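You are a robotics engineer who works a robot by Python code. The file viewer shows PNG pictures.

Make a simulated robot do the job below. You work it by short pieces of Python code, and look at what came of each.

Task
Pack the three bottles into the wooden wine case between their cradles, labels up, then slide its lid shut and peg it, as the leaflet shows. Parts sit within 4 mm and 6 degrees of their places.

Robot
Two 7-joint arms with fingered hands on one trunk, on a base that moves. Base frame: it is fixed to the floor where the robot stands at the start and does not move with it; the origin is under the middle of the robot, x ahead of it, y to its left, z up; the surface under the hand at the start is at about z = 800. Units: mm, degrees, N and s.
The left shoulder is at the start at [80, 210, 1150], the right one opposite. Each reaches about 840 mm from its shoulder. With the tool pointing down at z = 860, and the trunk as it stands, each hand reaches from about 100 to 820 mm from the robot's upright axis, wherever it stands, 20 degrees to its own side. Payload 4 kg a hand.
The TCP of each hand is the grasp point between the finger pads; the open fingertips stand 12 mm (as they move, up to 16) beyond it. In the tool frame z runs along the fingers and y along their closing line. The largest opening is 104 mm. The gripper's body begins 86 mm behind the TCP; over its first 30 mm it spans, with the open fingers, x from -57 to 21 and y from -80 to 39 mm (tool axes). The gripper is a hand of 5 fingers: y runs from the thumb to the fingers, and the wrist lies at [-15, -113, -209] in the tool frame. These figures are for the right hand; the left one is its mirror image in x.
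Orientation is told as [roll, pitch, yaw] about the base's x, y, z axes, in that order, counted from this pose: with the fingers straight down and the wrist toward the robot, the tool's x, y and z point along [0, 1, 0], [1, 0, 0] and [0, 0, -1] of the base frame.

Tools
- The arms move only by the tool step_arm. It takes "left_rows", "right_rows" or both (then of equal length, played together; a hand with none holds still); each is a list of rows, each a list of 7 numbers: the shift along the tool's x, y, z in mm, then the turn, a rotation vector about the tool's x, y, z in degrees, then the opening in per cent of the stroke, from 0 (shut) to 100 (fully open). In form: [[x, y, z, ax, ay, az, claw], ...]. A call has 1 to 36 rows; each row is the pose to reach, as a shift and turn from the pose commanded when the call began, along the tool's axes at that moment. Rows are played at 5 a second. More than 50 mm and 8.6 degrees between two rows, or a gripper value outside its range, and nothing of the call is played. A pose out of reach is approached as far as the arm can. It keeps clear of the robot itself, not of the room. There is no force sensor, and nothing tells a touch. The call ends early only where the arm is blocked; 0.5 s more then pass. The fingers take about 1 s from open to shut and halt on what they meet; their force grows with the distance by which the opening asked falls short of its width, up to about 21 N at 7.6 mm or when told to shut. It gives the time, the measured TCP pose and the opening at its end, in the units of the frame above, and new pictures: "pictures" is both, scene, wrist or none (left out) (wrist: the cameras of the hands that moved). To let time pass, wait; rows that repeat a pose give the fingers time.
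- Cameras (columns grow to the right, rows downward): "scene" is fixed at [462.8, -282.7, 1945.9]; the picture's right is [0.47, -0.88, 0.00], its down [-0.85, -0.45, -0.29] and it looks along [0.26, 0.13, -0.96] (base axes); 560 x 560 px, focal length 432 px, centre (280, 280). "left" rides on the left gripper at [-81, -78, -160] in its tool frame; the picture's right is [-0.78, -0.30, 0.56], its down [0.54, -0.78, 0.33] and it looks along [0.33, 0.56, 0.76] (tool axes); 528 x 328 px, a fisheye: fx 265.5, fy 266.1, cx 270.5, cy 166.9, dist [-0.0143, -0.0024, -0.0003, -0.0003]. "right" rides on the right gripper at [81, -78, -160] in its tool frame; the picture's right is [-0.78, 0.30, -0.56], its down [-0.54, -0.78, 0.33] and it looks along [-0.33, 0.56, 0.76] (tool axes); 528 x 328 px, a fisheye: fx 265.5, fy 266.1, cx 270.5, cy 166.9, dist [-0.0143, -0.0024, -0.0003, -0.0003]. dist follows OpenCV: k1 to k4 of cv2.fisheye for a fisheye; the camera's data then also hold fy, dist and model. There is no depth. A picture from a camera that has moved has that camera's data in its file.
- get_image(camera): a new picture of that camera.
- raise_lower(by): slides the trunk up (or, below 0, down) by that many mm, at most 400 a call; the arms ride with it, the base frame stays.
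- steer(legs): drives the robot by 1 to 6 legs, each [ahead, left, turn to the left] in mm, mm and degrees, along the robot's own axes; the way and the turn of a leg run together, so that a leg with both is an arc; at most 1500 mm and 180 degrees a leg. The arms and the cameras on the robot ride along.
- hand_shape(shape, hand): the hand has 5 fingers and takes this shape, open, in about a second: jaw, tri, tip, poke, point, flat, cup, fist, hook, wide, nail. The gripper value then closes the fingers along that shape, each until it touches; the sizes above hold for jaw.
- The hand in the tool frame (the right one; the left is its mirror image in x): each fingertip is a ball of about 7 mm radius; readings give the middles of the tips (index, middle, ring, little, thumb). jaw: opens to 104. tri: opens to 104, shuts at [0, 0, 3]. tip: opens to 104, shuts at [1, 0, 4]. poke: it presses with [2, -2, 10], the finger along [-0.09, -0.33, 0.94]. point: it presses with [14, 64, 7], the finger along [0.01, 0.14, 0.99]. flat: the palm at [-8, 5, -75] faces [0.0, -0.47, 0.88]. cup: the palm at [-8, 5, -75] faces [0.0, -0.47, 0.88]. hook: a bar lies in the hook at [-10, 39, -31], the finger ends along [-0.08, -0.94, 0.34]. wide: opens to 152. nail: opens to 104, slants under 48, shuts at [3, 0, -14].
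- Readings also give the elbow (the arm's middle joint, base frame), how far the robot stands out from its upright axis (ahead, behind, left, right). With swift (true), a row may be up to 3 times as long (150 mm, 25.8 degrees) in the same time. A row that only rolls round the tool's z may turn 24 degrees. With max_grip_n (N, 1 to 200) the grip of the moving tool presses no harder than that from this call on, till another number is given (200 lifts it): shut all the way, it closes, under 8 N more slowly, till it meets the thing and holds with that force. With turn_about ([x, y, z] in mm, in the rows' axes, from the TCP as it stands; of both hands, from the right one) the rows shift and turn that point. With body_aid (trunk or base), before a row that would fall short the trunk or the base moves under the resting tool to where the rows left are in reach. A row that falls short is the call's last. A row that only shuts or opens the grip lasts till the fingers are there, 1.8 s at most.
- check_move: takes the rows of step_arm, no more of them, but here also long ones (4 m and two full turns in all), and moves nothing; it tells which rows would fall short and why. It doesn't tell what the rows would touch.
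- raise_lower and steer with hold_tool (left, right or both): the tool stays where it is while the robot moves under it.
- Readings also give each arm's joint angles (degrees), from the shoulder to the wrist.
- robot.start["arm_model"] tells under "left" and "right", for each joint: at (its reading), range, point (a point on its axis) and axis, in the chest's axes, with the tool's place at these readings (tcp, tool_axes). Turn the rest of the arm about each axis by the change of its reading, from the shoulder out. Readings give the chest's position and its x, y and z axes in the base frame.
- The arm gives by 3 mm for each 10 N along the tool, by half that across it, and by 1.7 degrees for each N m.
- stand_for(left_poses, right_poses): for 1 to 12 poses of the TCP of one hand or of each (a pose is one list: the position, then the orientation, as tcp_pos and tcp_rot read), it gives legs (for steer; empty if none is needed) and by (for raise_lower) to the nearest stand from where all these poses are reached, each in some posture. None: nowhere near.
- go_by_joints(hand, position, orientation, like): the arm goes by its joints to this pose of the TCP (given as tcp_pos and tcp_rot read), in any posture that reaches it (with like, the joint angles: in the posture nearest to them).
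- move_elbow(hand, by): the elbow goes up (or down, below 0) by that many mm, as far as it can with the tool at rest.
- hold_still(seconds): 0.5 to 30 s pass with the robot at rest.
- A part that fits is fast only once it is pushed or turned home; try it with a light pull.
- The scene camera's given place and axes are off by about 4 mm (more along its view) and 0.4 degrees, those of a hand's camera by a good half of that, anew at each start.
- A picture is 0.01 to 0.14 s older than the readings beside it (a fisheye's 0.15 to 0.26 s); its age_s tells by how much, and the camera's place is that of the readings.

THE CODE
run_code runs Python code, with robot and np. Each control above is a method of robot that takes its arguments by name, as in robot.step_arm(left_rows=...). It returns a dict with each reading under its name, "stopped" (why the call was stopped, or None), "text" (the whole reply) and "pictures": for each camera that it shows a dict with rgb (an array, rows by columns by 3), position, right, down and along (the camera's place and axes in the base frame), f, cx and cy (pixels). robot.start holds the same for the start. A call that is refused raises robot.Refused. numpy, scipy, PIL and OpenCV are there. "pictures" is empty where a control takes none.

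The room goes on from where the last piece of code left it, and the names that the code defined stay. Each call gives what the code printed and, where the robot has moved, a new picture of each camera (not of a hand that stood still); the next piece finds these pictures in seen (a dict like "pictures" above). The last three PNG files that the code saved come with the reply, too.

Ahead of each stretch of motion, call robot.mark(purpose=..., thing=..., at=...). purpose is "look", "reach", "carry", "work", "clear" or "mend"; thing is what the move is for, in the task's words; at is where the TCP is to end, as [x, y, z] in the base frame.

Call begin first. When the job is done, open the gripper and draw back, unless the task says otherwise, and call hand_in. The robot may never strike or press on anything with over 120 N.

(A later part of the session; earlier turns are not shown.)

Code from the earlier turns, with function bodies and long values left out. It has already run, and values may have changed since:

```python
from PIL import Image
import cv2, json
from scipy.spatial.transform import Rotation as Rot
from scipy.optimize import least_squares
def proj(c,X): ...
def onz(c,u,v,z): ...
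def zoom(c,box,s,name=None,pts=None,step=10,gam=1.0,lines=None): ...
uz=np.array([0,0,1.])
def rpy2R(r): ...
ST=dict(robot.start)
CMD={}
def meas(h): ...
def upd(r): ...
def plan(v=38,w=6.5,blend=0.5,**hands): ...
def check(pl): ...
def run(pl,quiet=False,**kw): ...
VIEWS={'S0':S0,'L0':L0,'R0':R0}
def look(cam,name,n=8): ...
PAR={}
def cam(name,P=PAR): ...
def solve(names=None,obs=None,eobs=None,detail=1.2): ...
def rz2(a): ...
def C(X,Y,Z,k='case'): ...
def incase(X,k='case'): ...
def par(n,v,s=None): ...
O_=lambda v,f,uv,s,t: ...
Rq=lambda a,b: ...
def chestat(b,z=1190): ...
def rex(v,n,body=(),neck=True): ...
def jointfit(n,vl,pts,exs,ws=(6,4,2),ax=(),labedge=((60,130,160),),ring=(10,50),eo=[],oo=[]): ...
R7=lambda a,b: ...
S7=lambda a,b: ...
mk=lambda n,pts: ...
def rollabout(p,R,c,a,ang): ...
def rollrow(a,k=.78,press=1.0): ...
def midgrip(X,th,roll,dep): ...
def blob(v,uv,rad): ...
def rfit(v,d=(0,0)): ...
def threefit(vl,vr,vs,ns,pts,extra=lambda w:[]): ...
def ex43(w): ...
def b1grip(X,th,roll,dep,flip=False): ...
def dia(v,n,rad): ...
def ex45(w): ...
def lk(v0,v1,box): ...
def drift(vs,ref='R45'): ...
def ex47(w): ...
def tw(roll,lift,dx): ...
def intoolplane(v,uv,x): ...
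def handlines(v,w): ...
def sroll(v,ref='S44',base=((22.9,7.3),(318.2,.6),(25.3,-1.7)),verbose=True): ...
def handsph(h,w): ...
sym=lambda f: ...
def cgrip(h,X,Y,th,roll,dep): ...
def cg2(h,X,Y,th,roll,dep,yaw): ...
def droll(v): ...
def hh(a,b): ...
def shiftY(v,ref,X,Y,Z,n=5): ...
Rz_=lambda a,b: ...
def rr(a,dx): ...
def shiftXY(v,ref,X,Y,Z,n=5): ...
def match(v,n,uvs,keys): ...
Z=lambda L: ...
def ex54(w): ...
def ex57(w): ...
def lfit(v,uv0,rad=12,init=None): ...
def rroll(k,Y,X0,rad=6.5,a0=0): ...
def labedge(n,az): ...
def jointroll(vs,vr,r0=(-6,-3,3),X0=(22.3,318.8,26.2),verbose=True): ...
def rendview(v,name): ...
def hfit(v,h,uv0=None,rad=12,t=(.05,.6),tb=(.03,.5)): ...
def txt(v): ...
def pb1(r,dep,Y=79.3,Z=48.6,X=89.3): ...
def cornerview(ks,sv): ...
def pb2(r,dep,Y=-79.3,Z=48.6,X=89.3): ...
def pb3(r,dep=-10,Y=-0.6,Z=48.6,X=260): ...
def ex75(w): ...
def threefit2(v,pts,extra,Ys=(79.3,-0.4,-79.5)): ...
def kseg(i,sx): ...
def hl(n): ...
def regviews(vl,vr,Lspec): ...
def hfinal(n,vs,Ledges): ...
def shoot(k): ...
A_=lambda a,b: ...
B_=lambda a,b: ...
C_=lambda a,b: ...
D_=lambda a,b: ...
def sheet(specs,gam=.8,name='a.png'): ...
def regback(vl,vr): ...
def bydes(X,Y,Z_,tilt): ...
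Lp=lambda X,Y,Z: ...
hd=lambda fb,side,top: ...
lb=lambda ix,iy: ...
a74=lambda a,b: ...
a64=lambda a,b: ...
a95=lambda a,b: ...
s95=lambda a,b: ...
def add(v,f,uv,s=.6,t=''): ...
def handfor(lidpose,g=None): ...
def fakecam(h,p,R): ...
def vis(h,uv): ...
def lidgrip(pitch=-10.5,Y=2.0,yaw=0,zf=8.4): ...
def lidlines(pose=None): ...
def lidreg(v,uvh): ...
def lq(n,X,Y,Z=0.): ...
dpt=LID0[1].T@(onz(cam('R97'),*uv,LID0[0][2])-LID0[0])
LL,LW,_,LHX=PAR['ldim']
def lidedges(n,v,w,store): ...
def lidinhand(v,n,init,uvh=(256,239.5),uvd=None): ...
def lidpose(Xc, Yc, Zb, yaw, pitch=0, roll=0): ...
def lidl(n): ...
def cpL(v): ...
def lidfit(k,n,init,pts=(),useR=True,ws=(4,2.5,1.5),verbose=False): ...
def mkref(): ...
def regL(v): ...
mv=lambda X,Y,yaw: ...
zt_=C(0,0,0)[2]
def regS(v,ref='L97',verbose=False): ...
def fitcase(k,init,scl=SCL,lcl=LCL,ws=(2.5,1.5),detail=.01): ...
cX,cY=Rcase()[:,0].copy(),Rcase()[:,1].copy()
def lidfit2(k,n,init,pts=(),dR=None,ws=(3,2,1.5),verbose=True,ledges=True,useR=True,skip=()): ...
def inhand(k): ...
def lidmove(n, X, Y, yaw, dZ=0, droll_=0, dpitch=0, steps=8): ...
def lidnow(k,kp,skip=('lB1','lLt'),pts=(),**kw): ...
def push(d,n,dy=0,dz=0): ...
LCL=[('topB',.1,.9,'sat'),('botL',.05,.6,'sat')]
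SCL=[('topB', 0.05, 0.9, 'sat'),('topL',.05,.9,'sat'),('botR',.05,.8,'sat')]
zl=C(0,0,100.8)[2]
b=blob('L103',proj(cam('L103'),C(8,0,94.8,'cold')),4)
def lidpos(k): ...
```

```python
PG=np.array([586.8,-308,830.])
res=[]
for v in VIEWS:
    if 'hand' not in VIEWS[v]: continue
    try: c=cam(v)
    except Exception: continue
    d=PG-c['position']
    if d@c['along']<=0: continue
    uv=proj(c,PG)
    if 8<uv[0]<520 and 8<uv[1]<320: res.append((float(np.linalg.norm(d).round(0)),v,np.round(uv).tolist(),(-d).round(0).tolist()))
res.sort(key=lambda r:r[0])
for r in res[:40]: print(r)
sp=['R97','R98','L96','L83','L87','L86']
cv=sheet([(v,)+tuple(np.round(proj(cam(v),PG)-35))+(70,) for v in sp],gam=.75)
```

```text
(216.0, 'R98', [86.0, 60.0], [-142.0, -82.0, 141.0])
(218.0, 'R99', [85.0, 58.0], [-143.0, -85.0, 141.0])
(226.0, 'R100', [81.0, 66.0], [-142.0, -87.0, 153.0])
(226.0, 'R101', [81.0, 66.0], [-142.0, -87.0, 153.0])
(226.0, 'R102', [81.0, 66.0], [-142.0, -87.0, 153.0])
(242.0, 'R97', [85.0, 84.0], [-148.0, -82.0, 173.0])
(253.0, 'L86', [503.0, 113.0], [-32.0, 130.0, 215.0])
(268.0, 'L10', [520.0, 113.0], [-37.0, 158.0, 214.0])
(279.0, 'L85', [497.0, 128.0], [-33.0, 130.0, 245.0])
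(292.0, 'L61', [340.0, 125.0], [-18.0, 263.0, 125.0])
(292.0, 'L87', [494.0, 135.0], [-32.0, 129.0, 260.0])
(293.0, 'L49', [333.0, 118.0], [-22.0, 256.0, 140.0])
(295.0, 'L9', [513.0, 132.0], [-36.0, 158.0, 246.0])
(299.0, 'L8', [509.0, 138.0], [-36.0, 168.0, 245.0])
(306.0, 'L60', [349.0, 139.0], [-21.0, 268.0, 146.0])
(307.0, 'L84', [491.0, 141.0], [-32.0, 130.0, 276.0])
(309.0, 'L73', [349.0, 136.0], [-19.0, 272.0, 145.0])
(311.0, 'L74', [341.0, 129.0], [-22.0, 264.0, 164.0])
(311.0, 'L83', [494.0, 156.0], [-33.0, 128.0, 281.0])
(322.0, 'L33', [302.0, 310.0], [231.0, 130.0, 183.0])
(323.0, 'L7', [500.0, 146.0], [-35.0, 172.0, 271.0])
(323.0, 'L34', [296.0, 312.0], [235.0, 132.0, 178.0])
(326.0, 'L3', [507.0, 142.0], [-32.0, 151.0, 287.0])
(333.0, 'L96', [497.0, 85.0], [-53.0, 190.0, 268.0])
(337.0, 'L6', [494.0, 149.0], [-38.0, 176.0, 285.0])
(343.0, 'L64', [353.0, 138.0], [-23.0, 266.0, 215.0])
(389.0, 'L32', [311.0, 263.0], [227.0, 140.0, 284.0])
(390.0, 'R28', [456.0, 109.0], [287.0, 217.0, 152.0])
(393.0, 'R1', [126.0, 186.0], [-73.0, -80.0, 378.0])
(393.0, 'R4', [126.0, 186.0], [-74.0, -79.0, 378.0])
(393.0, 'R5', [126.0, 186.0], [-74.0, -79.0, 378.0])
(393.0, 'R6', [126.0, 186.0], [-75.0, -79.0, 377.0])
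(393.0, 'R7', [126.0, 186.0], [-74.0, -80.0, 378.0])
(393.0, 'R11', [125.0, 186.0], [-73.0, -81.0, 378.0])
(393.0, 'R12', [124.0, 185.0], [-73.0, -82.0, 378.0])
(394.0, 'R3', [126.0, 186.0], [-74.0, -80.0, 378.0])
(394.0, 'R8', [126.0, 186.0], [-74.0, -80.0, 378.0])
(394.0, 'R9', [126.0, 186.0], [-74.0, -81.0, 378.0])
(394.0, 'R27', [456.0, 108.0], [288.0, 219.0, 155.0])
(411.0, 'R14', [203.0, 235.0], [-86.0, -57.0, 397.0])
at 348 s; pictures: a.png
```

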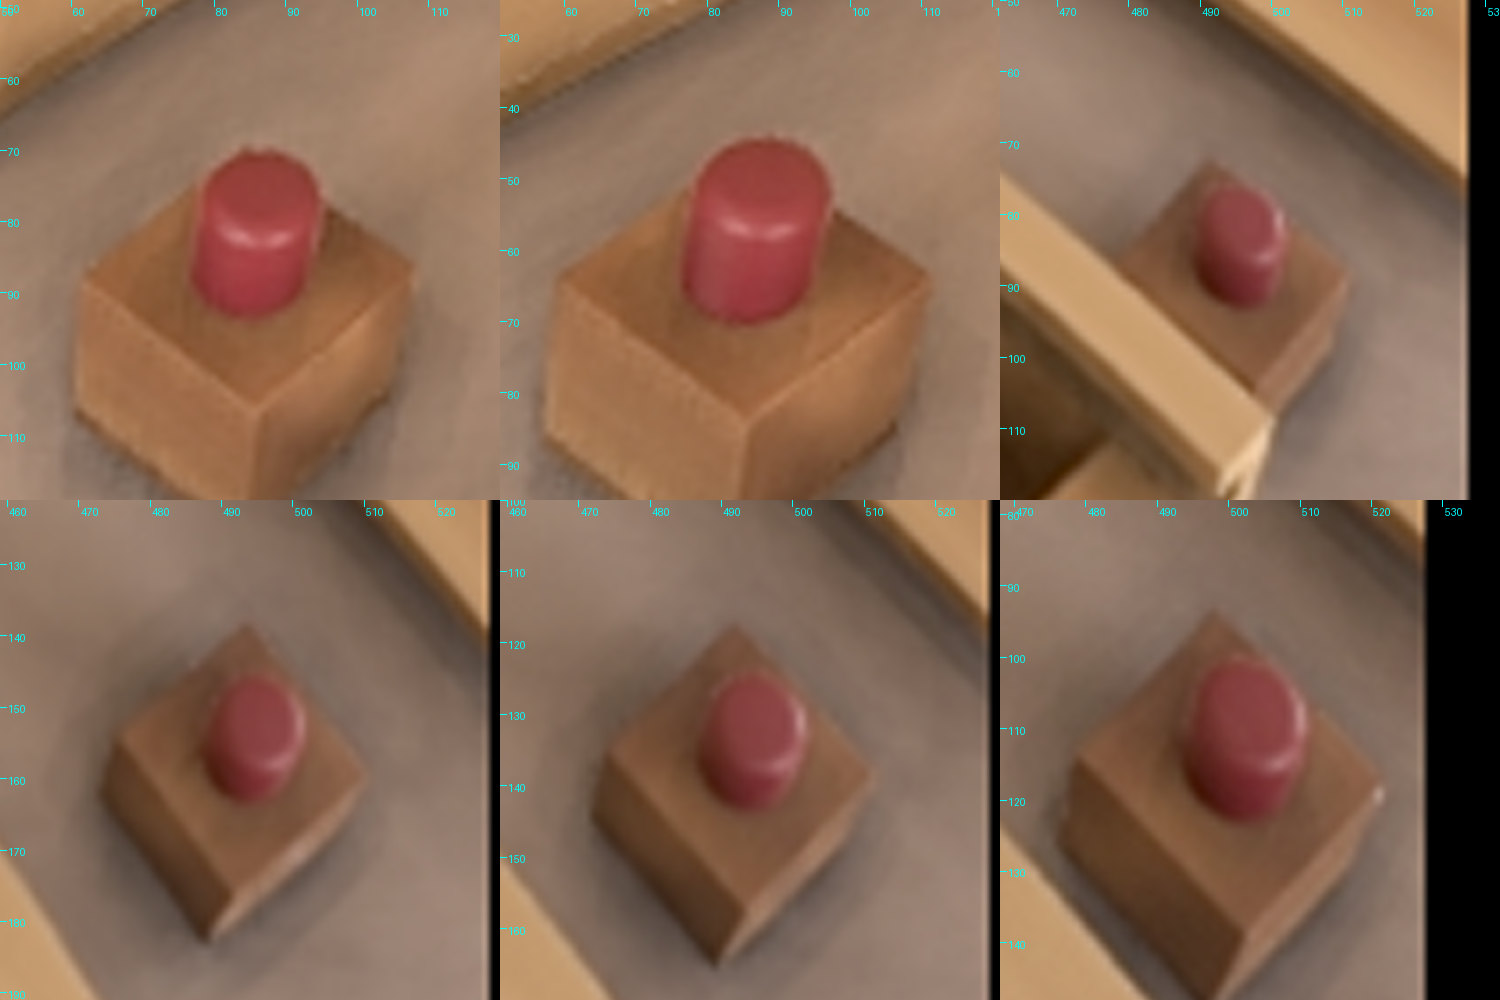

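```python
print([(v,'v_'+v in PAR) for v in sp])
par('blk',[586.8,-308,822,14,-7],[10,10,10,5,20])
def bq(a,b,top=True):
    def f(P):
        q=P['blk']; o=rz2(q[4])@np.array([a*q[3],b*q[3],0]); return np.array([q[0]+o[0],q[1]+o[1],q[2] if top else zt_])
    return f
pp=[(0,(-1,1),(82,283)),(0,(1,-1),(416,268)),(0,(-1,-1),(257,402)),(0,(-1,1,0),(75,412)),
(1,(-1,1),(560,280)),(1,(1,-1),(933,285)),(1,(-1,-1),(748,413)),(1,(-1,1,0),(546,435)),
(3,(1,-1),(247,623)),(3,(1,1),(118,738)),(3,(-1,-1),(367,775)),(3,(-1,1),(235,895)),(3,(1,1,0),(100,790)),(3,(-1,1,0),(208,942)),
(4,(1,-1),(735,623)),(4,(1,1),(610,748)),(4,(-1,-1),(877,778)),(4,(-1,1),(750,905)),(4,(1,1,0),(592,812)),(4,(-1,1,0),(717,968)),
(5,(1,-1),(1215,608)),(5,(1,1),(1078,750)),(5,(-1,-1),(1384,793)),(5,(-1,1),(1245,927))]
oo=[O_(sp[i],bq(*a),cv[i](*uv),.4,'b') for i,a,uv in pp]
solve(['blk'],oo,[],detail=.8); print(PAR['blk'])
from scipy.spatial import ConvexHull
def redmask(v,uv,w=22):
    x=VIEWS[v]['rgb'].astype(float); i,j=np.round(uv).astype(int); i0,j0=max(i-w,0),max(j-w,0); s=x[j0:j+w+1,i0:i+w+1]
    s=cv2.resize(s,None,fx=6,fy=6,interpolation=cv2.INTER_CUBIC)
    m=(s[...,0]-s[...,1])/(s[...,0]+s[...,1]+10)+ .8*(s[...,2]-s[...,1])/(s[...,0]+s[...,1]+10)
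    return m,(i0,j0)
def redhull(v,uv,w=22,thr=None):
    m,(i0,j0)=redmask(v,uv,w); hi=np.percentile(m,97); lo=np.percentile(m,40); t=thr or (hi*.45+lo*.55)
    n,lab,st,ce_=cv2.connectedComponentsWithStats((m>t).astype(np.uint8)); k=1+np.argmax(st[1:,4])
    yy,xx=np.nonzero(lab==k); P_=np.c_[(xx+.5)/6-.5+i0,(yy+.5)/6-.5+j0]; return P_[ConvexHull(P_).vertices]
ANG=np.radians(np.arange(0,360,15)); DIRS=np.c_[np.cos(ANG),np.sin(ANG)]
def knobpts(p,ax,r,h,bev=1.0):
    a=np.cross(ax,[1,0,0]); a/=np.linalg.norm(a); b=np.cross(ax,a); th=np.radians(np.arange(0,360,10)); ring=np.outer(np.cos(th),a)+np.outer(np.sin(th),b)
    return np.r_[p+ring*(r-bev),p+ring*r-ax*bev,p+ring*r-ax*(h-bev*.5),p+ring*(r-bev*.5)-ax*h]
H_={v:(redhull(v,proj(cam(v),PG))@DIRS.T).max(0) for v in sp}
CC={v:cam(v) for v in sp}
def f(x): return np.concatenate([(proj(CC[v],knobpts(x[:3],uz,x[3],x[4]))@DIRS.T).max(0)-H_[v] for v in sp])
r=least_squares(f,[586.8,-308,835,6,12],loss='soft_l1',f_scale=.5); print(r.x,np.sqrt((r.fun**2).reshape(6,-1).mean(1)))
for v in sp:
    g=lambda x:(proj(CC[v],knobpts(np.r_[x[:2],r.x[2]],uz,x[2],x[3]))@DIRS.T).max(0)-H_[v]
    q=least_squares(g,r.x[[0,1,3,4]]); print(v,q.x,np.sqrt((q.fun**2).mean()).round(2))
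peg0=r.x.copy()
W=Image.new('RGB',(1500,750)); W.paste(zoom(cam('R114'),(380,80,500,200),6.2,gam=1.2),(0,0)); W.paste(zoom(cam('L116'),(290,0,390,100),7.5,gam=1.2),(750,0)); W.save('a.png')
print([k for k in VIEWS if k[0] in 'LR'][:30])
```

```text
[('R97', True), ('R98', True), ('L96', False), ('L83', True), ('L87', True), ('L86', False)]
R97 b [0.02 1.51]
R98 b [-0.39 -1.03]
R98 b [-0.08  1.15]
L87 b [-0.86  0.36]
L86 b [1.34 0.27]
L86 b [ 1.39 -0.04]
L86 b [ 0.91 -2.14]
L86 b [1.4  0.28]
rms 1.3169012238159694
[ 587.04 -308.06  826.15   15.41   -7.29]
[ 587.41 -307.71  838.55    7.79   13.29] [0.21 0.27 1.1  0.72 0.72 0.53]
R97 [ 587.81 -307.42    7.53   13.98] 0.11
R98 [ 587.8  -307.67    7.51   13.88] 0.15
L96 [ 587.86 -305.11    8.11   12.  ] 0.22
L83 [ 586.7  -308.38    8.26   11.95] 0.22
L87 [ 586.61 -308.34    8.05   12.47] 0.23
L86 [ 587.67 -306.84    7.88   12.27] 0.26
['L0', 'R0', 'L1', 'R1', 'L2', 'L3', 'R3', 'L4', 'R4', 'L5', 'R5', 'L6', 'R6', 'L7', 'R7', 'L8', 'R8', 'L9', 'R9', 'L10', 'L11', 'R11', 'L12', 'R12', 'L13', 'L14', 'R14', 'L15', 'R15', 'L16']
at 348 s; pictures: a.png
```

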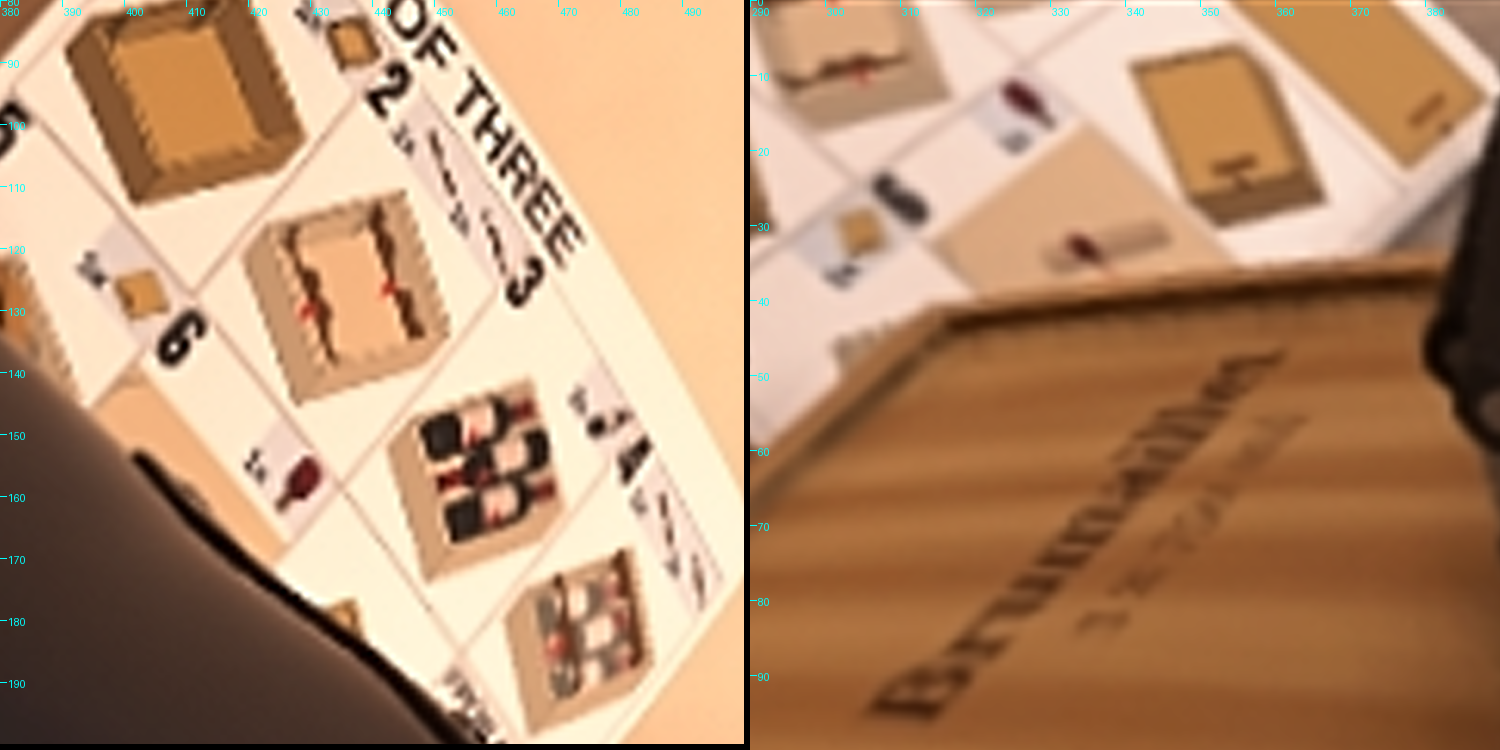

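```python
print([j['range'] for j in robot.start['arm_model']['right']['joints']] if 'joints' in robot.start['arm_model']['right'] else robot.start['arm_model']['right'].keys())
peg=np.array([587.6,-307.7,838.8]); print(incase(peg))
pc,Rc_,g=CMD['right']
Rp=rpy2R([0,0,0])
offR=np.array([-1.3,3.5,2.0])
for yw in (30,45,60):
    Ri=rpy2R([0,0,yw])
    pl=plan(right=[(pc+uz*45,Rc_,60),(peg+[0,0,115],Rp,60),(peg,Rp,30),(peg+[0,0,120],Rp,30),(C(8,0,160),Ri,30),(C(8,0,112),Ri,30)],v=45,w=8)
    print(yw,len(pl['right'])); check(pl)
```

```text
dict_keys(['at', 'range', 'point', 'axis', 'slides', 'tcp', 'tool_axes'])
[  25.97 -184.85   36.57]
30 19
19 rows: every row is in reach
right fingertips at the last pose, as now bent (base frame): [[614.0, -96.0, 912.0], [621.0, -112.0, 912.0], [627.0, -128.0, 917.0], [634.0, -141.0, 928.0], [562.0, -133.0, 913.0]]
45 21
21 rows: every row is in reach
right fingertips at the last pose, as now bent (base frame): [[608.0, -90.0, 912.0], [618.0, -104.0, 912.0], [628.0, -118.0, 917.0], [639.0, -128.0, 928.0], [567.0, -140.0, 913.0]]
60 23
23 rows: every row is in reach
right fingertips at the last pose, as now bent (base frame): [[600.0, -86.0, 912.0], [614.0, -97.0, 912.0], [627.0, -108.0, 917.0], [640.0, -115.0, 928.0], [574.0, -145.0, 913.0]]
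at 348 s; pictures: scene
```

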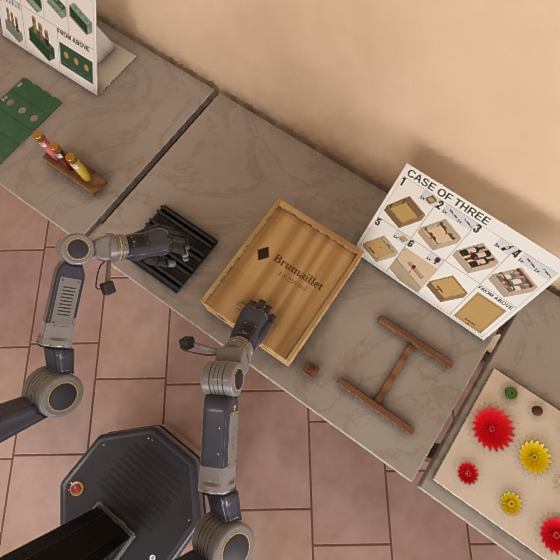

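```python
pc,Rc_,g=CMD['right']
p1=pc-cX*1.3+cY*1.0
robot.mark(purpose='clear',thing='lid',at=(p1+uz*45).tolist())
L=[(p1,Rc_,62),(p1+uz*1.5,Rc_,62),(p1+uz*10,Rc_,64),(p1+uz*26,Rc_,70)]
CMD_save=CMD['right']; CMD['right']=L[-1]
pl=plan(right=[(p1+uz*46-cY*20,Rc_,75),(peg+[-2,25,108],Rp,90),(peg+[0,-2,62]-offR*[1,1,0],Rp,100,28)],v=42,w=7)
CMD['right']=CMD_save
run({'right':L},quiet=True)
robot.mark(purpose='reach',thing='peg',at=(peg+[0,0,62]).tolist())
run(pl)
r=upd(robot.hand_shape(shape='tri',hand='right')); print(r['text'])
shoot(117); regS('L117'); print('case moved',fitcase(117,PAR['case'],SCL,LCL,detail=0)-fitcase(112,PAR['case'],SCL,LCL,detail=0)); lidpos(117)
zoom(cam('R117'),(130,100,400,328),4.5,name='c.png',gam=.8,step=20,pts=[peg])
zoom(cam('L117'),(350,0,528,240),5,name='b.png',gam=.8,step=20)
```

```text
t 351.6 stopped None base [-74.6, 40.4, -8.8] chest [-67.7, 42.8, 1190.5]
right [ 587.7 -308.2  903.4] [0.3, 0.2, 0.3] w 102.1 | meas-cmd [-1.2  5.   2.6] [0.3 0.2 0.3] 
   q [29.0, 65.9, -56.0, 51.2, 48.3, -61.2, 2.9] elbow [179.6, -352.9, 1056.5]
time: 352.5
left_tcp_pos: [659.0, 100.7, 952.1]
left_tcp_rot: [-7.9, -19.8, -38.5]
left_width: 21.3
left_shape: jaw
left_fingertips: [[-5.9, 18.1, 4.1], [11.0, 17.9, 3.9], [27.3, 19.2, 0.6], [42.3, 20.6, -12.0], [0.1, -19.1, 4.1]]
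left_joint angles: [-8.7, 58.3, 40.8, 56.1, 15.5, -75.5, -53.9]
left_elbow: [272.2, 153.4, 1021.0]
right_tcp_pos: [587.6, -308.3, 903.3]
right_tcp_rot: [0.3, 0.2, 0.2]
right_width: 102.2
right_shape: tri
right_fingertips: [[8.5, 57.7, 2.4], [-9.0, 59.0, 4.3], [-24.7, -7.5, -50.0], [-35.6, -8.7, -55.2], [0.2, -60.4, 2.7]]
right_joint angles: [29.0, 65.9, -56.0, 51.2, 48.3, -61.2, 2.9]
right_elbow: [179.6, -352.9, 1056.5]
trunk travel left (down, up): [-565.0, 275.0]
robot x, y, heading: [-74.6, 40.4, -8.8]
stands out: [784.0, 270.0, 353.0, 429.0]
chest position: [-67.7, 42.8, 1190.5]
chest axes: [[0.988, -0.1546, -0.0036], [0.1546, 0.988, 0.0005], [0.0035, -0.001, 1.0]]
regS L117 7 [-1.39  0.43 -0.46 -0.08  0.1  -0.01] 0.44
case moved [0.7  0.24 0.08]
L117 [445.6  86.7] [  9.69   2.09 100.8 ]
R117 [58.1 65.9] [  9.93   2.3  100.8 ]
L117 diamond [  1.79   0.9  100.8 ]
S117 diamond [  2.53   1.91 100.8 ]
at 352 s; pictures: scene, right, c.png, b.png
```

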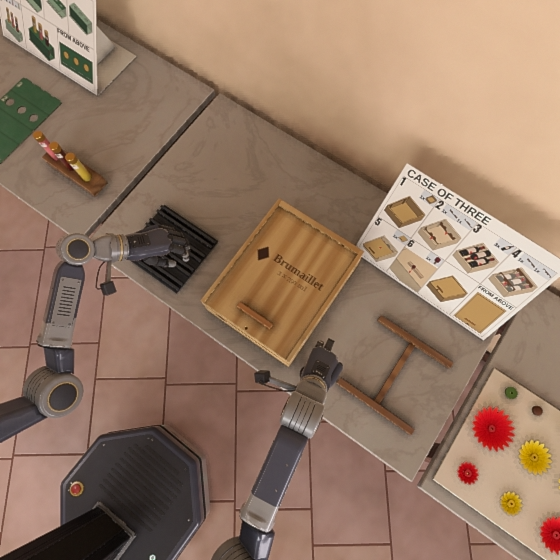

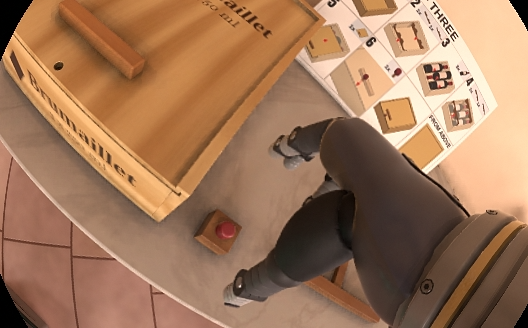

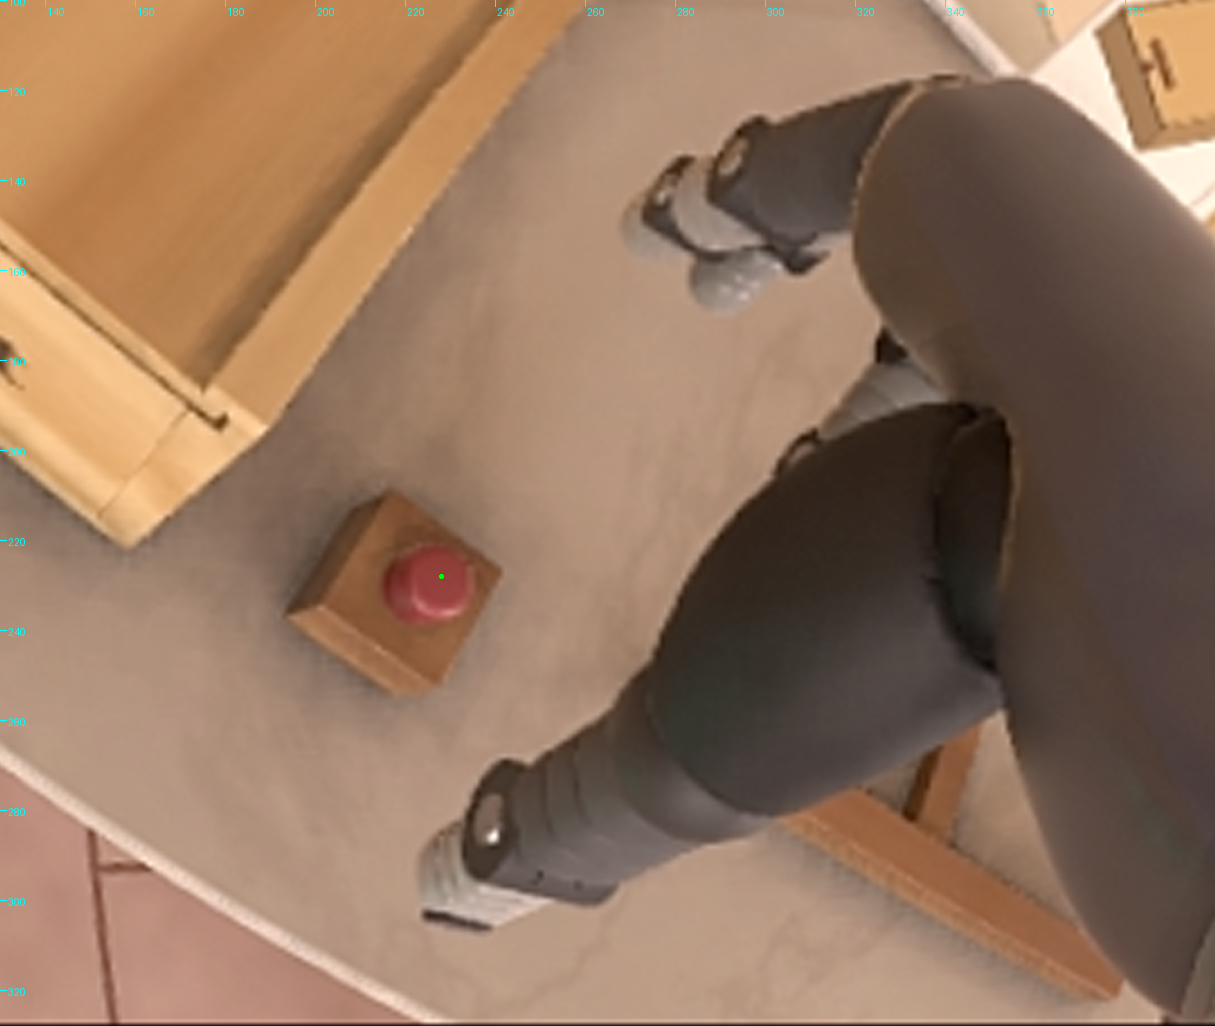

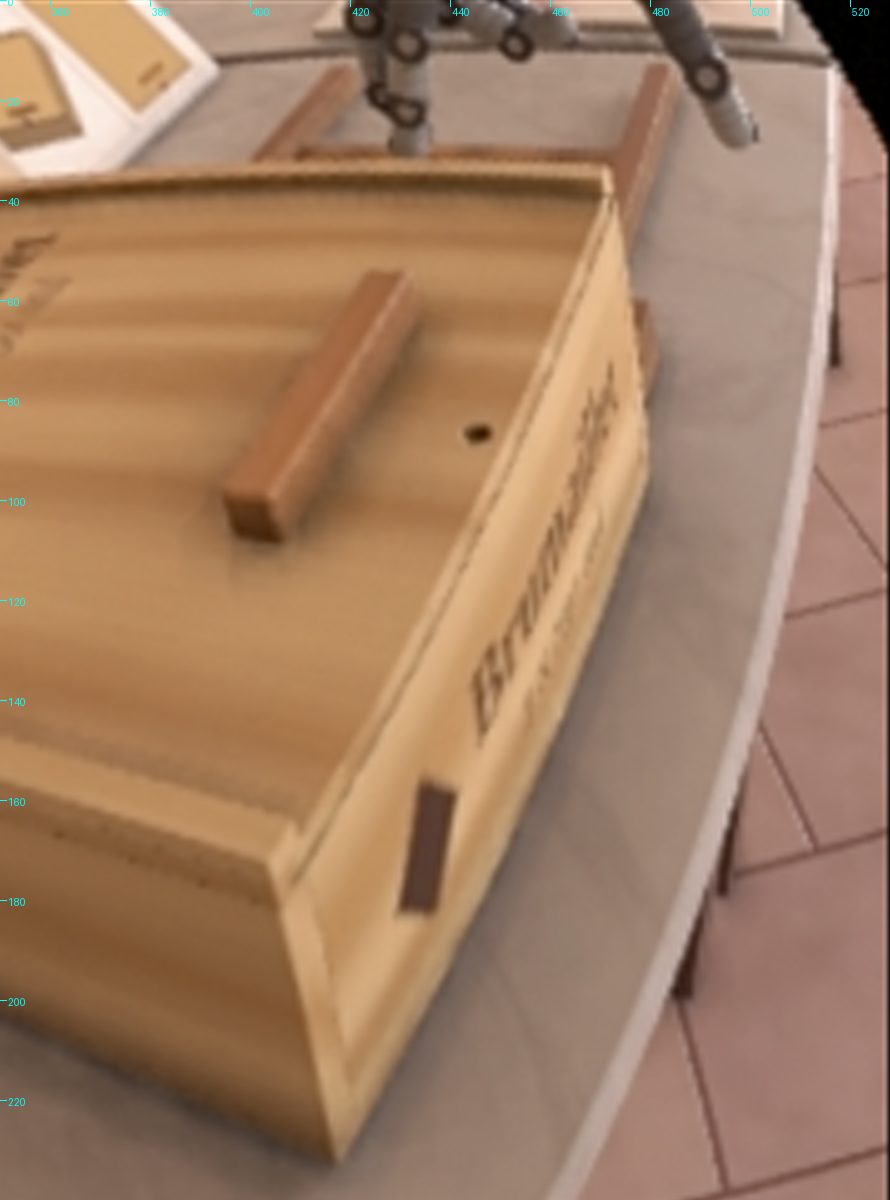

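```python
def knobfit(v,p0,r=7.5,h=13.9,w=16,ax=uz,fixz=True):
    c=cam(v); Hh=(redhull(v,proj(c,p0-ax*6),w)@DIRS.T).max(0)
    g=lambda x:(proj(c,knobpts(np.r_[x[:2],p0[2] if fixz else x[2]],ax,r,h))@DIRS.T).max(0)-Hh
    q=least_squares(g,p0[:2] if fixz else p0,loss='soft_l1',f_scale=.4); print(v,'knob',q.x,'rms',np.sqrt((q.fun**2).mean()).round(2)); return np.r_[q.x[:2],p0[2] if fixz else q.x[2]]
pk=knobfit('R117',peg); knobfit('R117',peg,fixz=False)
def goto(p,R,g,n=None,v=14,h='right',keep=True,hold=1,**kw):
    # move so that the measured TCP ends at p, using the present meas-cmd offset
    pm,Rm=meas(h); pc,Rc_,g0=CMD[h]; pt=pc+(np.array(p)-pm); Rt=R@Rm.T@Rc_ if R is not None else Rc_
    n=n or max(2,int(np.ceil(np.linalg.norm(pt-pc)/v))+1); L=[]
    for i in range(1,n+1):
        s=i/n; s=np.sin(s*np.pi/2) if n<4 else s*s*(3-2*s)
        L.append((pc+s*(pt-pc),Rot.from_rotvec(s*Rot.from_matrix(Rt@Rc_.T).as_rotvec()).as_matrix()@Rc_,g0+min(1,1.3*s)*(g-g0)))
    L+=[L[-1]]*hold
    return run({h:L},**kw)
tgt=pk+[-1.4,0,16]
robot.mark(purpose='reach',thing='peg',at=tgt.tolist())
goto(tgt,Rp,30,n=6,hold=0)
look('right','R118',4); print(ST['right_fingertips'])
pk2=knobfit('R118',pk,w=20)
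zoom(cam('R118'),(190,150,330,290),7,name='c.png',gam=.8,step=20,pts=[pk2]+[meas('right')[0]+meas('right')[1]@np.array(t) for t in ST['right_fingertips']])
```

```text
R117 knob [ 586.77 -307.69] rms 0.25
R117 knob [ 586.19 -307.1   840.57] rms 0.25
t 354.2 stopped None base [-74.6, 40.4, -8.8] chest [-68.0, 43.3, 1189.7]
right [ 585.3 -306.7  853.2] [0.0, 0.0, 0.2] w 32.2 | meas-cmd [-1.37  5.89  0.9 ] [0.3 0.2 0.4] 
   q [28.8, 62.0, -58.2, 49.0, 47.1, -55.3, 2.4] elbow [171.3, -345.9, 1041.2]
[[8.7, 22.5, 4.3], [-9.3, 22.2, 4.1], [-24.8, -7.3, -55.8], [-36.5, -7.7, -61.8], [-0.2, -24.8, 2.6]]
R118 knob [ 586.24 -309.61] rms 0.31
at 354 s; pictures: scene, right, c.png
```

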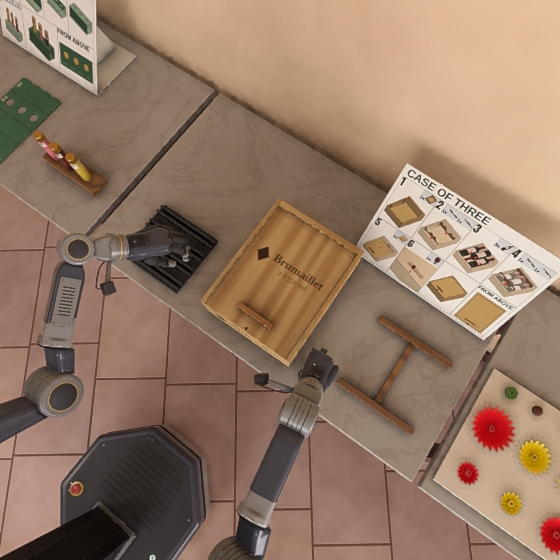

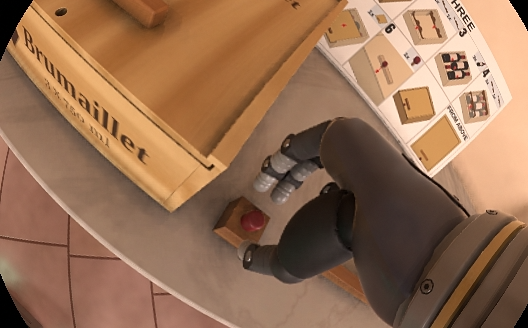

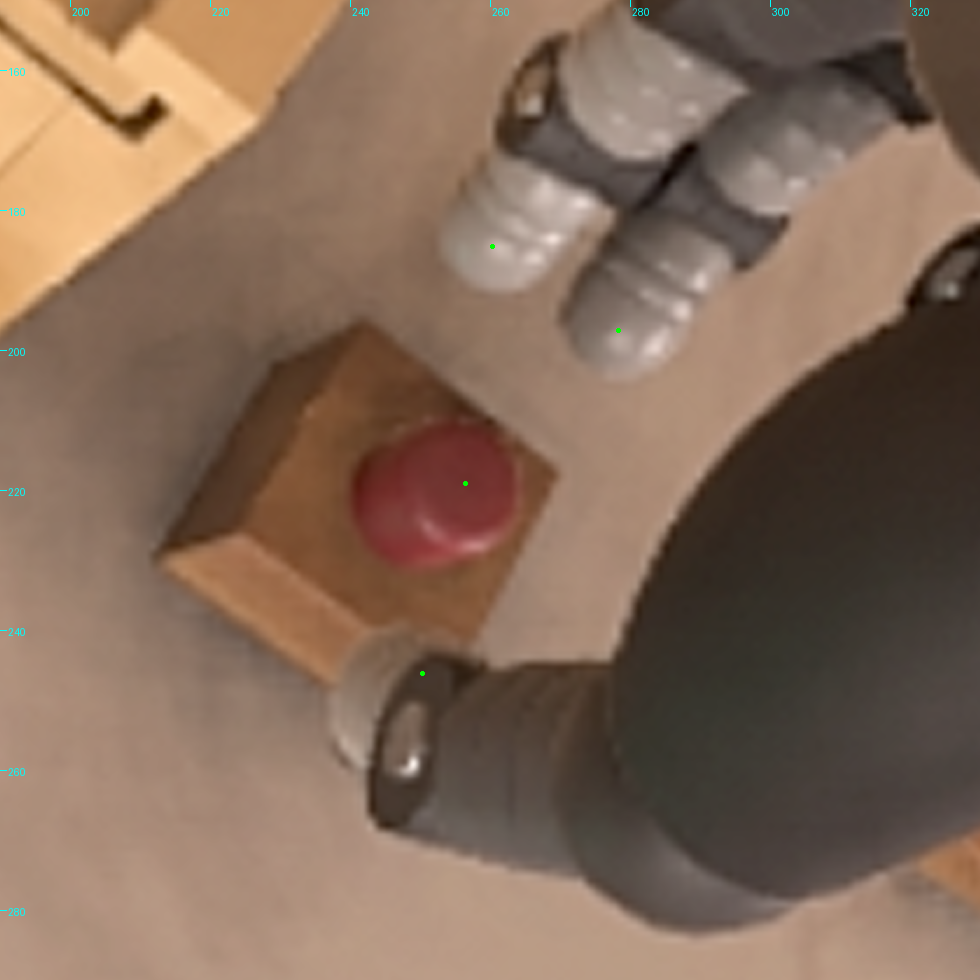

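```python
r=robot.get_image(camera='right'); print(r['text'][:600]); print({k:v for k,v in r['pictures']['right'].items() if k!='rgb'})
look('right','R119',4); print(lk('R118','R119',(205,190,272,240)),lk('R118','R119',(40,0,90,30)))
print(VIEWS['R118']['position'],VIEWS['R119']['position'])
knobfit('R119',pk,w=20); knobfit('R119',pk,w=20,fixz=False)
```

```text
taken
{'position': array([ 506.5, -225.9, 1013.5]), 'right': array([ 0.3 , -0.77,  0.56]), 'down': array([-0.78, -0.54, -0.33]), 'along': array([ 0.56, -0.33, -0.76]), 'f': 265.5, 'cx': 270.5, 'cy': 166.9, 'fy': 266.1, 'dist': array([-0.01, -0.  , -0.  , -0.  ]), 'model': 'fisheye', 'age_s': 0.232}
(array([-0.  , -0.01], dtype=float32), 0.999905760143092) (array([ 0., -0.], dtype=float32), 0.9999318136233617)
[ 506.5 -225.9 1013.5] [ 506.5 -225.9 1013.5]
R119 knob [ 586.25 -309.62] rms 0.43
R119 knob [ 585.54 -308.88  840.46] rms 0.4
at 354 s; pictures: none, as the robot has not moved
```

```python
Rp2=rpy2R([0,-3,0])
tgt=np.array([586.4-1.5,-309.1,838.4])
robot.mark(purpose='reach',thing='peg',at=tgt.tolist())
goto(tgt,Rp2,25,n=3,hold=1)
look('right','R120',4); print(ST['right_fingertips'])
tipsW=lambda: [meas('right')[0]+meas('right')[1]@np.array(t) for t in ST['right_fingertips']]
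print(np.round(tipsW(),1))
pk3=knobfit('R120',pk2,w=20)
zoom(cam('R120'),(200,150,330,280),7,name='c.png',gam=.8,step=20,pts=[pk3]+tipsW())
```

```text
t 355.2 stopped None base [-74.6, 40.4, -8.8] chest [-68.0, 43.3, 1189.7]
right [ 585.4 -308.3  838.9] [-0.1, -3.1, -0.2] w 24.4 | meas-cmd [-0.87  6.69  1.4 ] [0.18 0.1  0.21] 
   q [30.4, 58.8, -58.4, 50.6, 45.0, -50.9, 2.7] elbow [157.9, -345.7, 1026.0]
[[8.7, 19.8, 3.9], [-9.3, 19.5, 3.9], [-24.8, -7.3, -55.8], [-35.9, -8.4, -61.9], [0.1, -21.3, 2.9]]
[[ 605.4 -299.7  836.1]
 [ 605.  -317.7  836.1]
 [ 575.  -333.   894.3]
 [ 573.5 -344.1  900.3]
 [ 564.3 -308.1  834.9]]
R120 knob [ 588.04 -308.12] rms 0.25
at 355 s; pictures: scene, right, c.png
```

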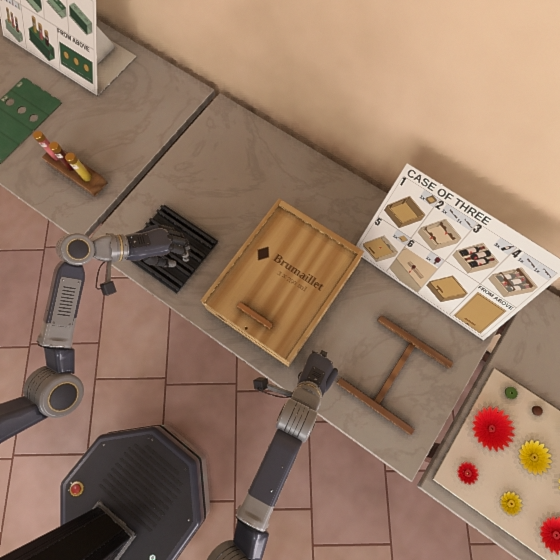

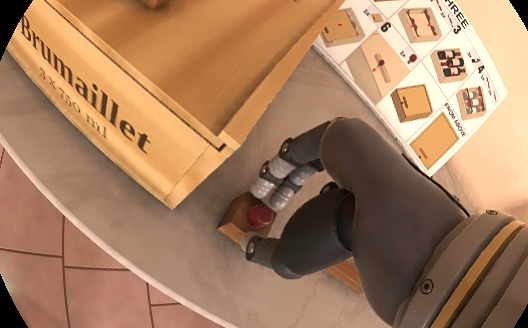

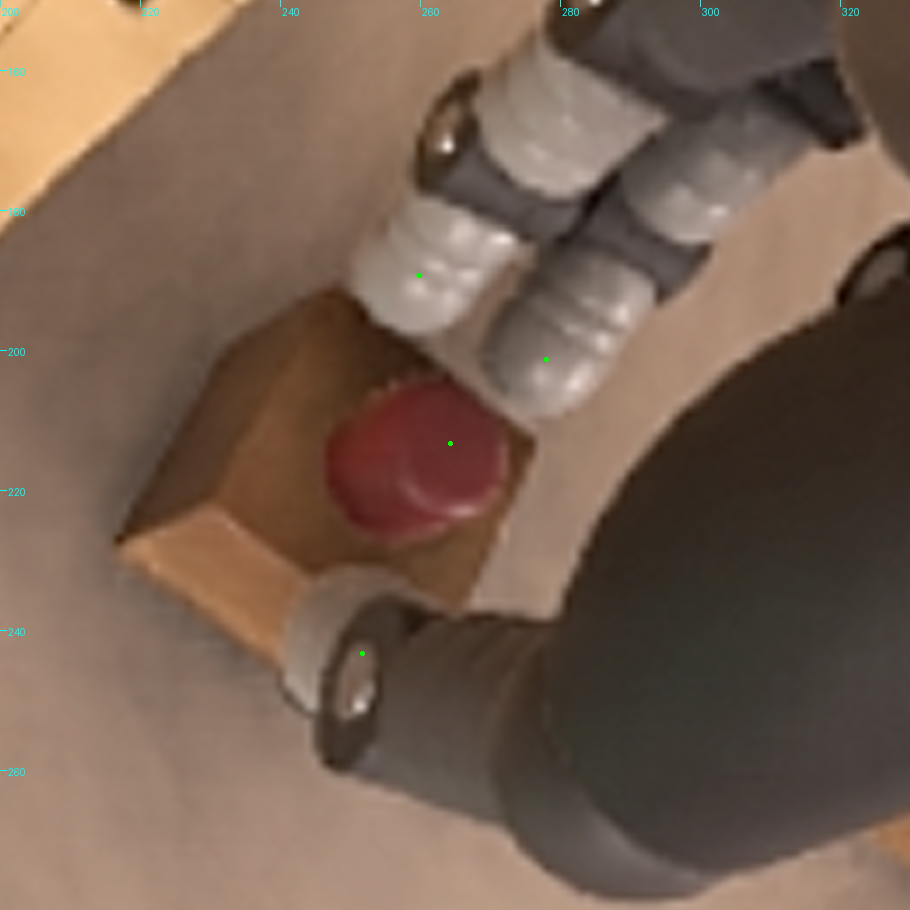

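```python
pc,Rc_,g=CMD['right']; p1=pc+[1.3,0.3,-1.2]
robot.mark(purpose='reach',thing='peg',at=[586.8,-308.2,837.8])
run({'right':[(p1,Rc_,20),(p1,Rc_,0),(p1,Rc_,0)]},max_grip_n=12)
look('right','R121',4); print(ST['right_fingertips']); print(np.round(tipsW(),1))
zoom(cam('R121'),(200,150,330,280),7,name='c.png',gam=.8,step=20,pts=[pk3]+tipsW())
```

```text
t 357.0 stopped None base [-74.7, 40.4, -8.8] chest [-68.8, 44.0, 1189.4]
right [ 585.2 -308.6  838.3] [0.1, -2.8, -0.2] w 5.7 | meas-cmd [-2.37  6.09  2.  ] [0.38 0.4  0.22] 
   q [30.1, 58.9, -58.3, 50.2, 45.1, -50.8, 2.7] elbow [156.5, -346.9, 1027.4]
[[9.7, 7.3, 3.7], [-8.7, 10.0, 3.3], [-24.6, -7.8, -61.0], [-36.0, -8.4, -67.3], [0.5, -13.8, 3.0]]
[[ 592.7 -298.9  835. ]
 [ 595.3 -317.3  835.5]
 [ 574.3 -333.3  898.8]
 [ 573.4 -344.7  905. ]
 [ 571.6 -308.   834.6]]
at 357 s; pictures: scene, right, c.png
```

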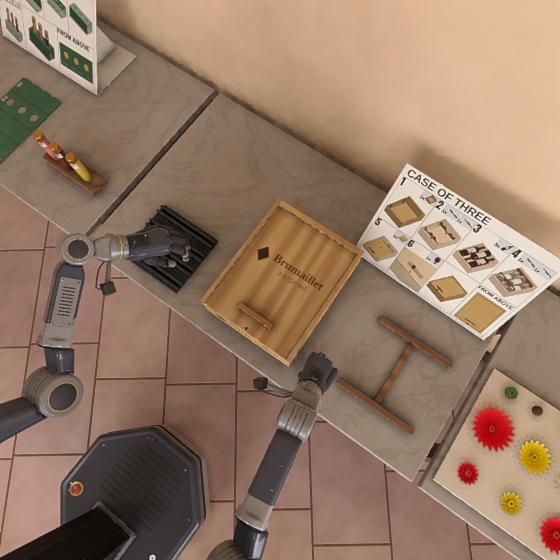

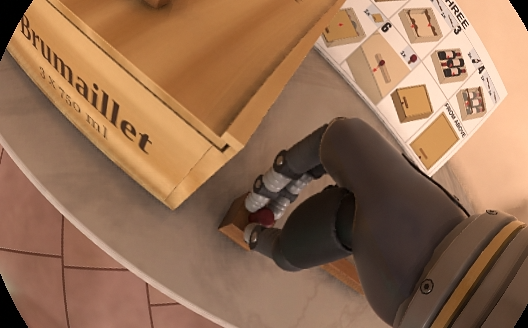

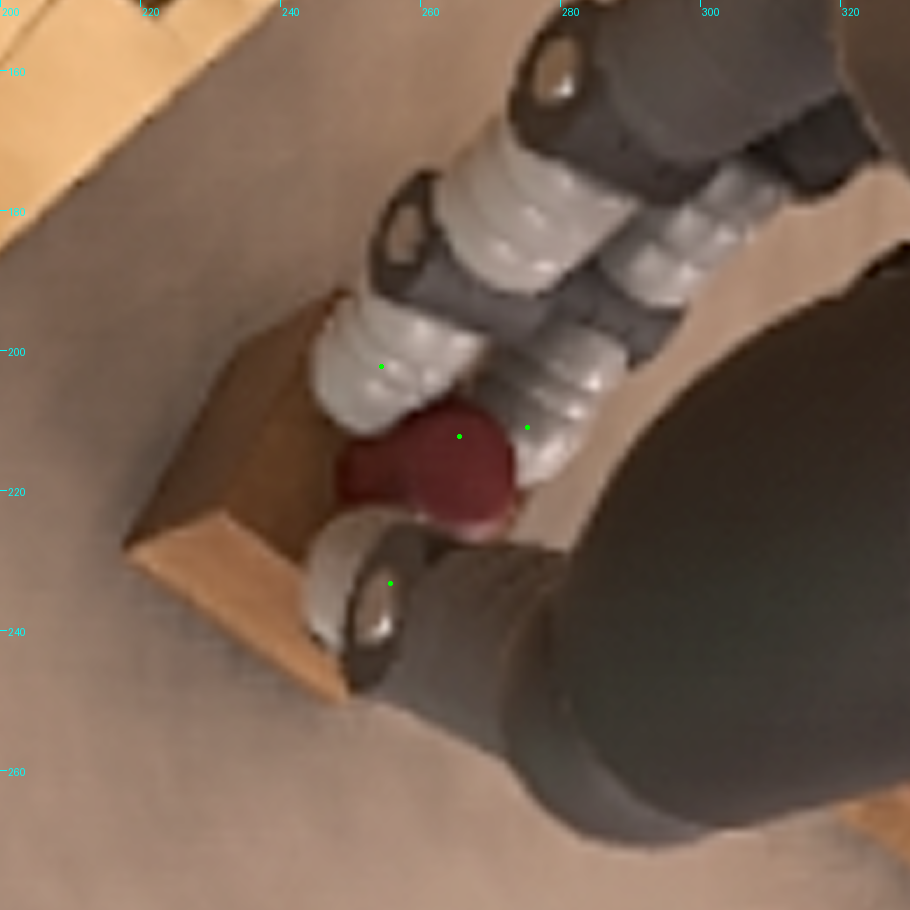

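```python
pc,Rc_,g=CMD['right']
robot.mark(purpose='carry',thing='peg',at=C(8,0,150).tolist())
run({'right':[(pc+[0.5,0.5,z],Rc_,0) for z in (4,11,19,28,38,46,50)]+[(pc+[0.5,.5,50],Rc_,0)]})
look('right','R122',4); look('scene','S122',2); print(ST['right_fingertips'])
zoom(cam('R122'),(190,160,320,290),7,name='c.png',gam=.7,step=20,pts=tipsW())
zoom(cam('S122'),(270,330,350,410),8,name='a.png',gam=.8)
```

```text
t 358.9 stopped None base [-74.6, 40.4, -8.8] chest [-68.0, 43.3, 1189.5]
right [ 587.4 -309.2  888.8] [0.1, -2.9, -0.2] w 7.3 | meas-cmd [-0.67  4.99  2.5 ] [0.38 0.3  0.22] 
   q [31.3, 63.1, -58.0, 54.4, 46.6, -56.9, 4.7] elbow [165.8, -356.7, 1043.2]
[[9.3, 7.9, 4.3], [-9.3, 10.8, 3.8], [-24.5, -4.9, -65.8], [-37.1, -5.7, -69.7], [0.7, -11.3, 2.2]]
at 359 s; pictures: scene, right, c.png, a.png
```

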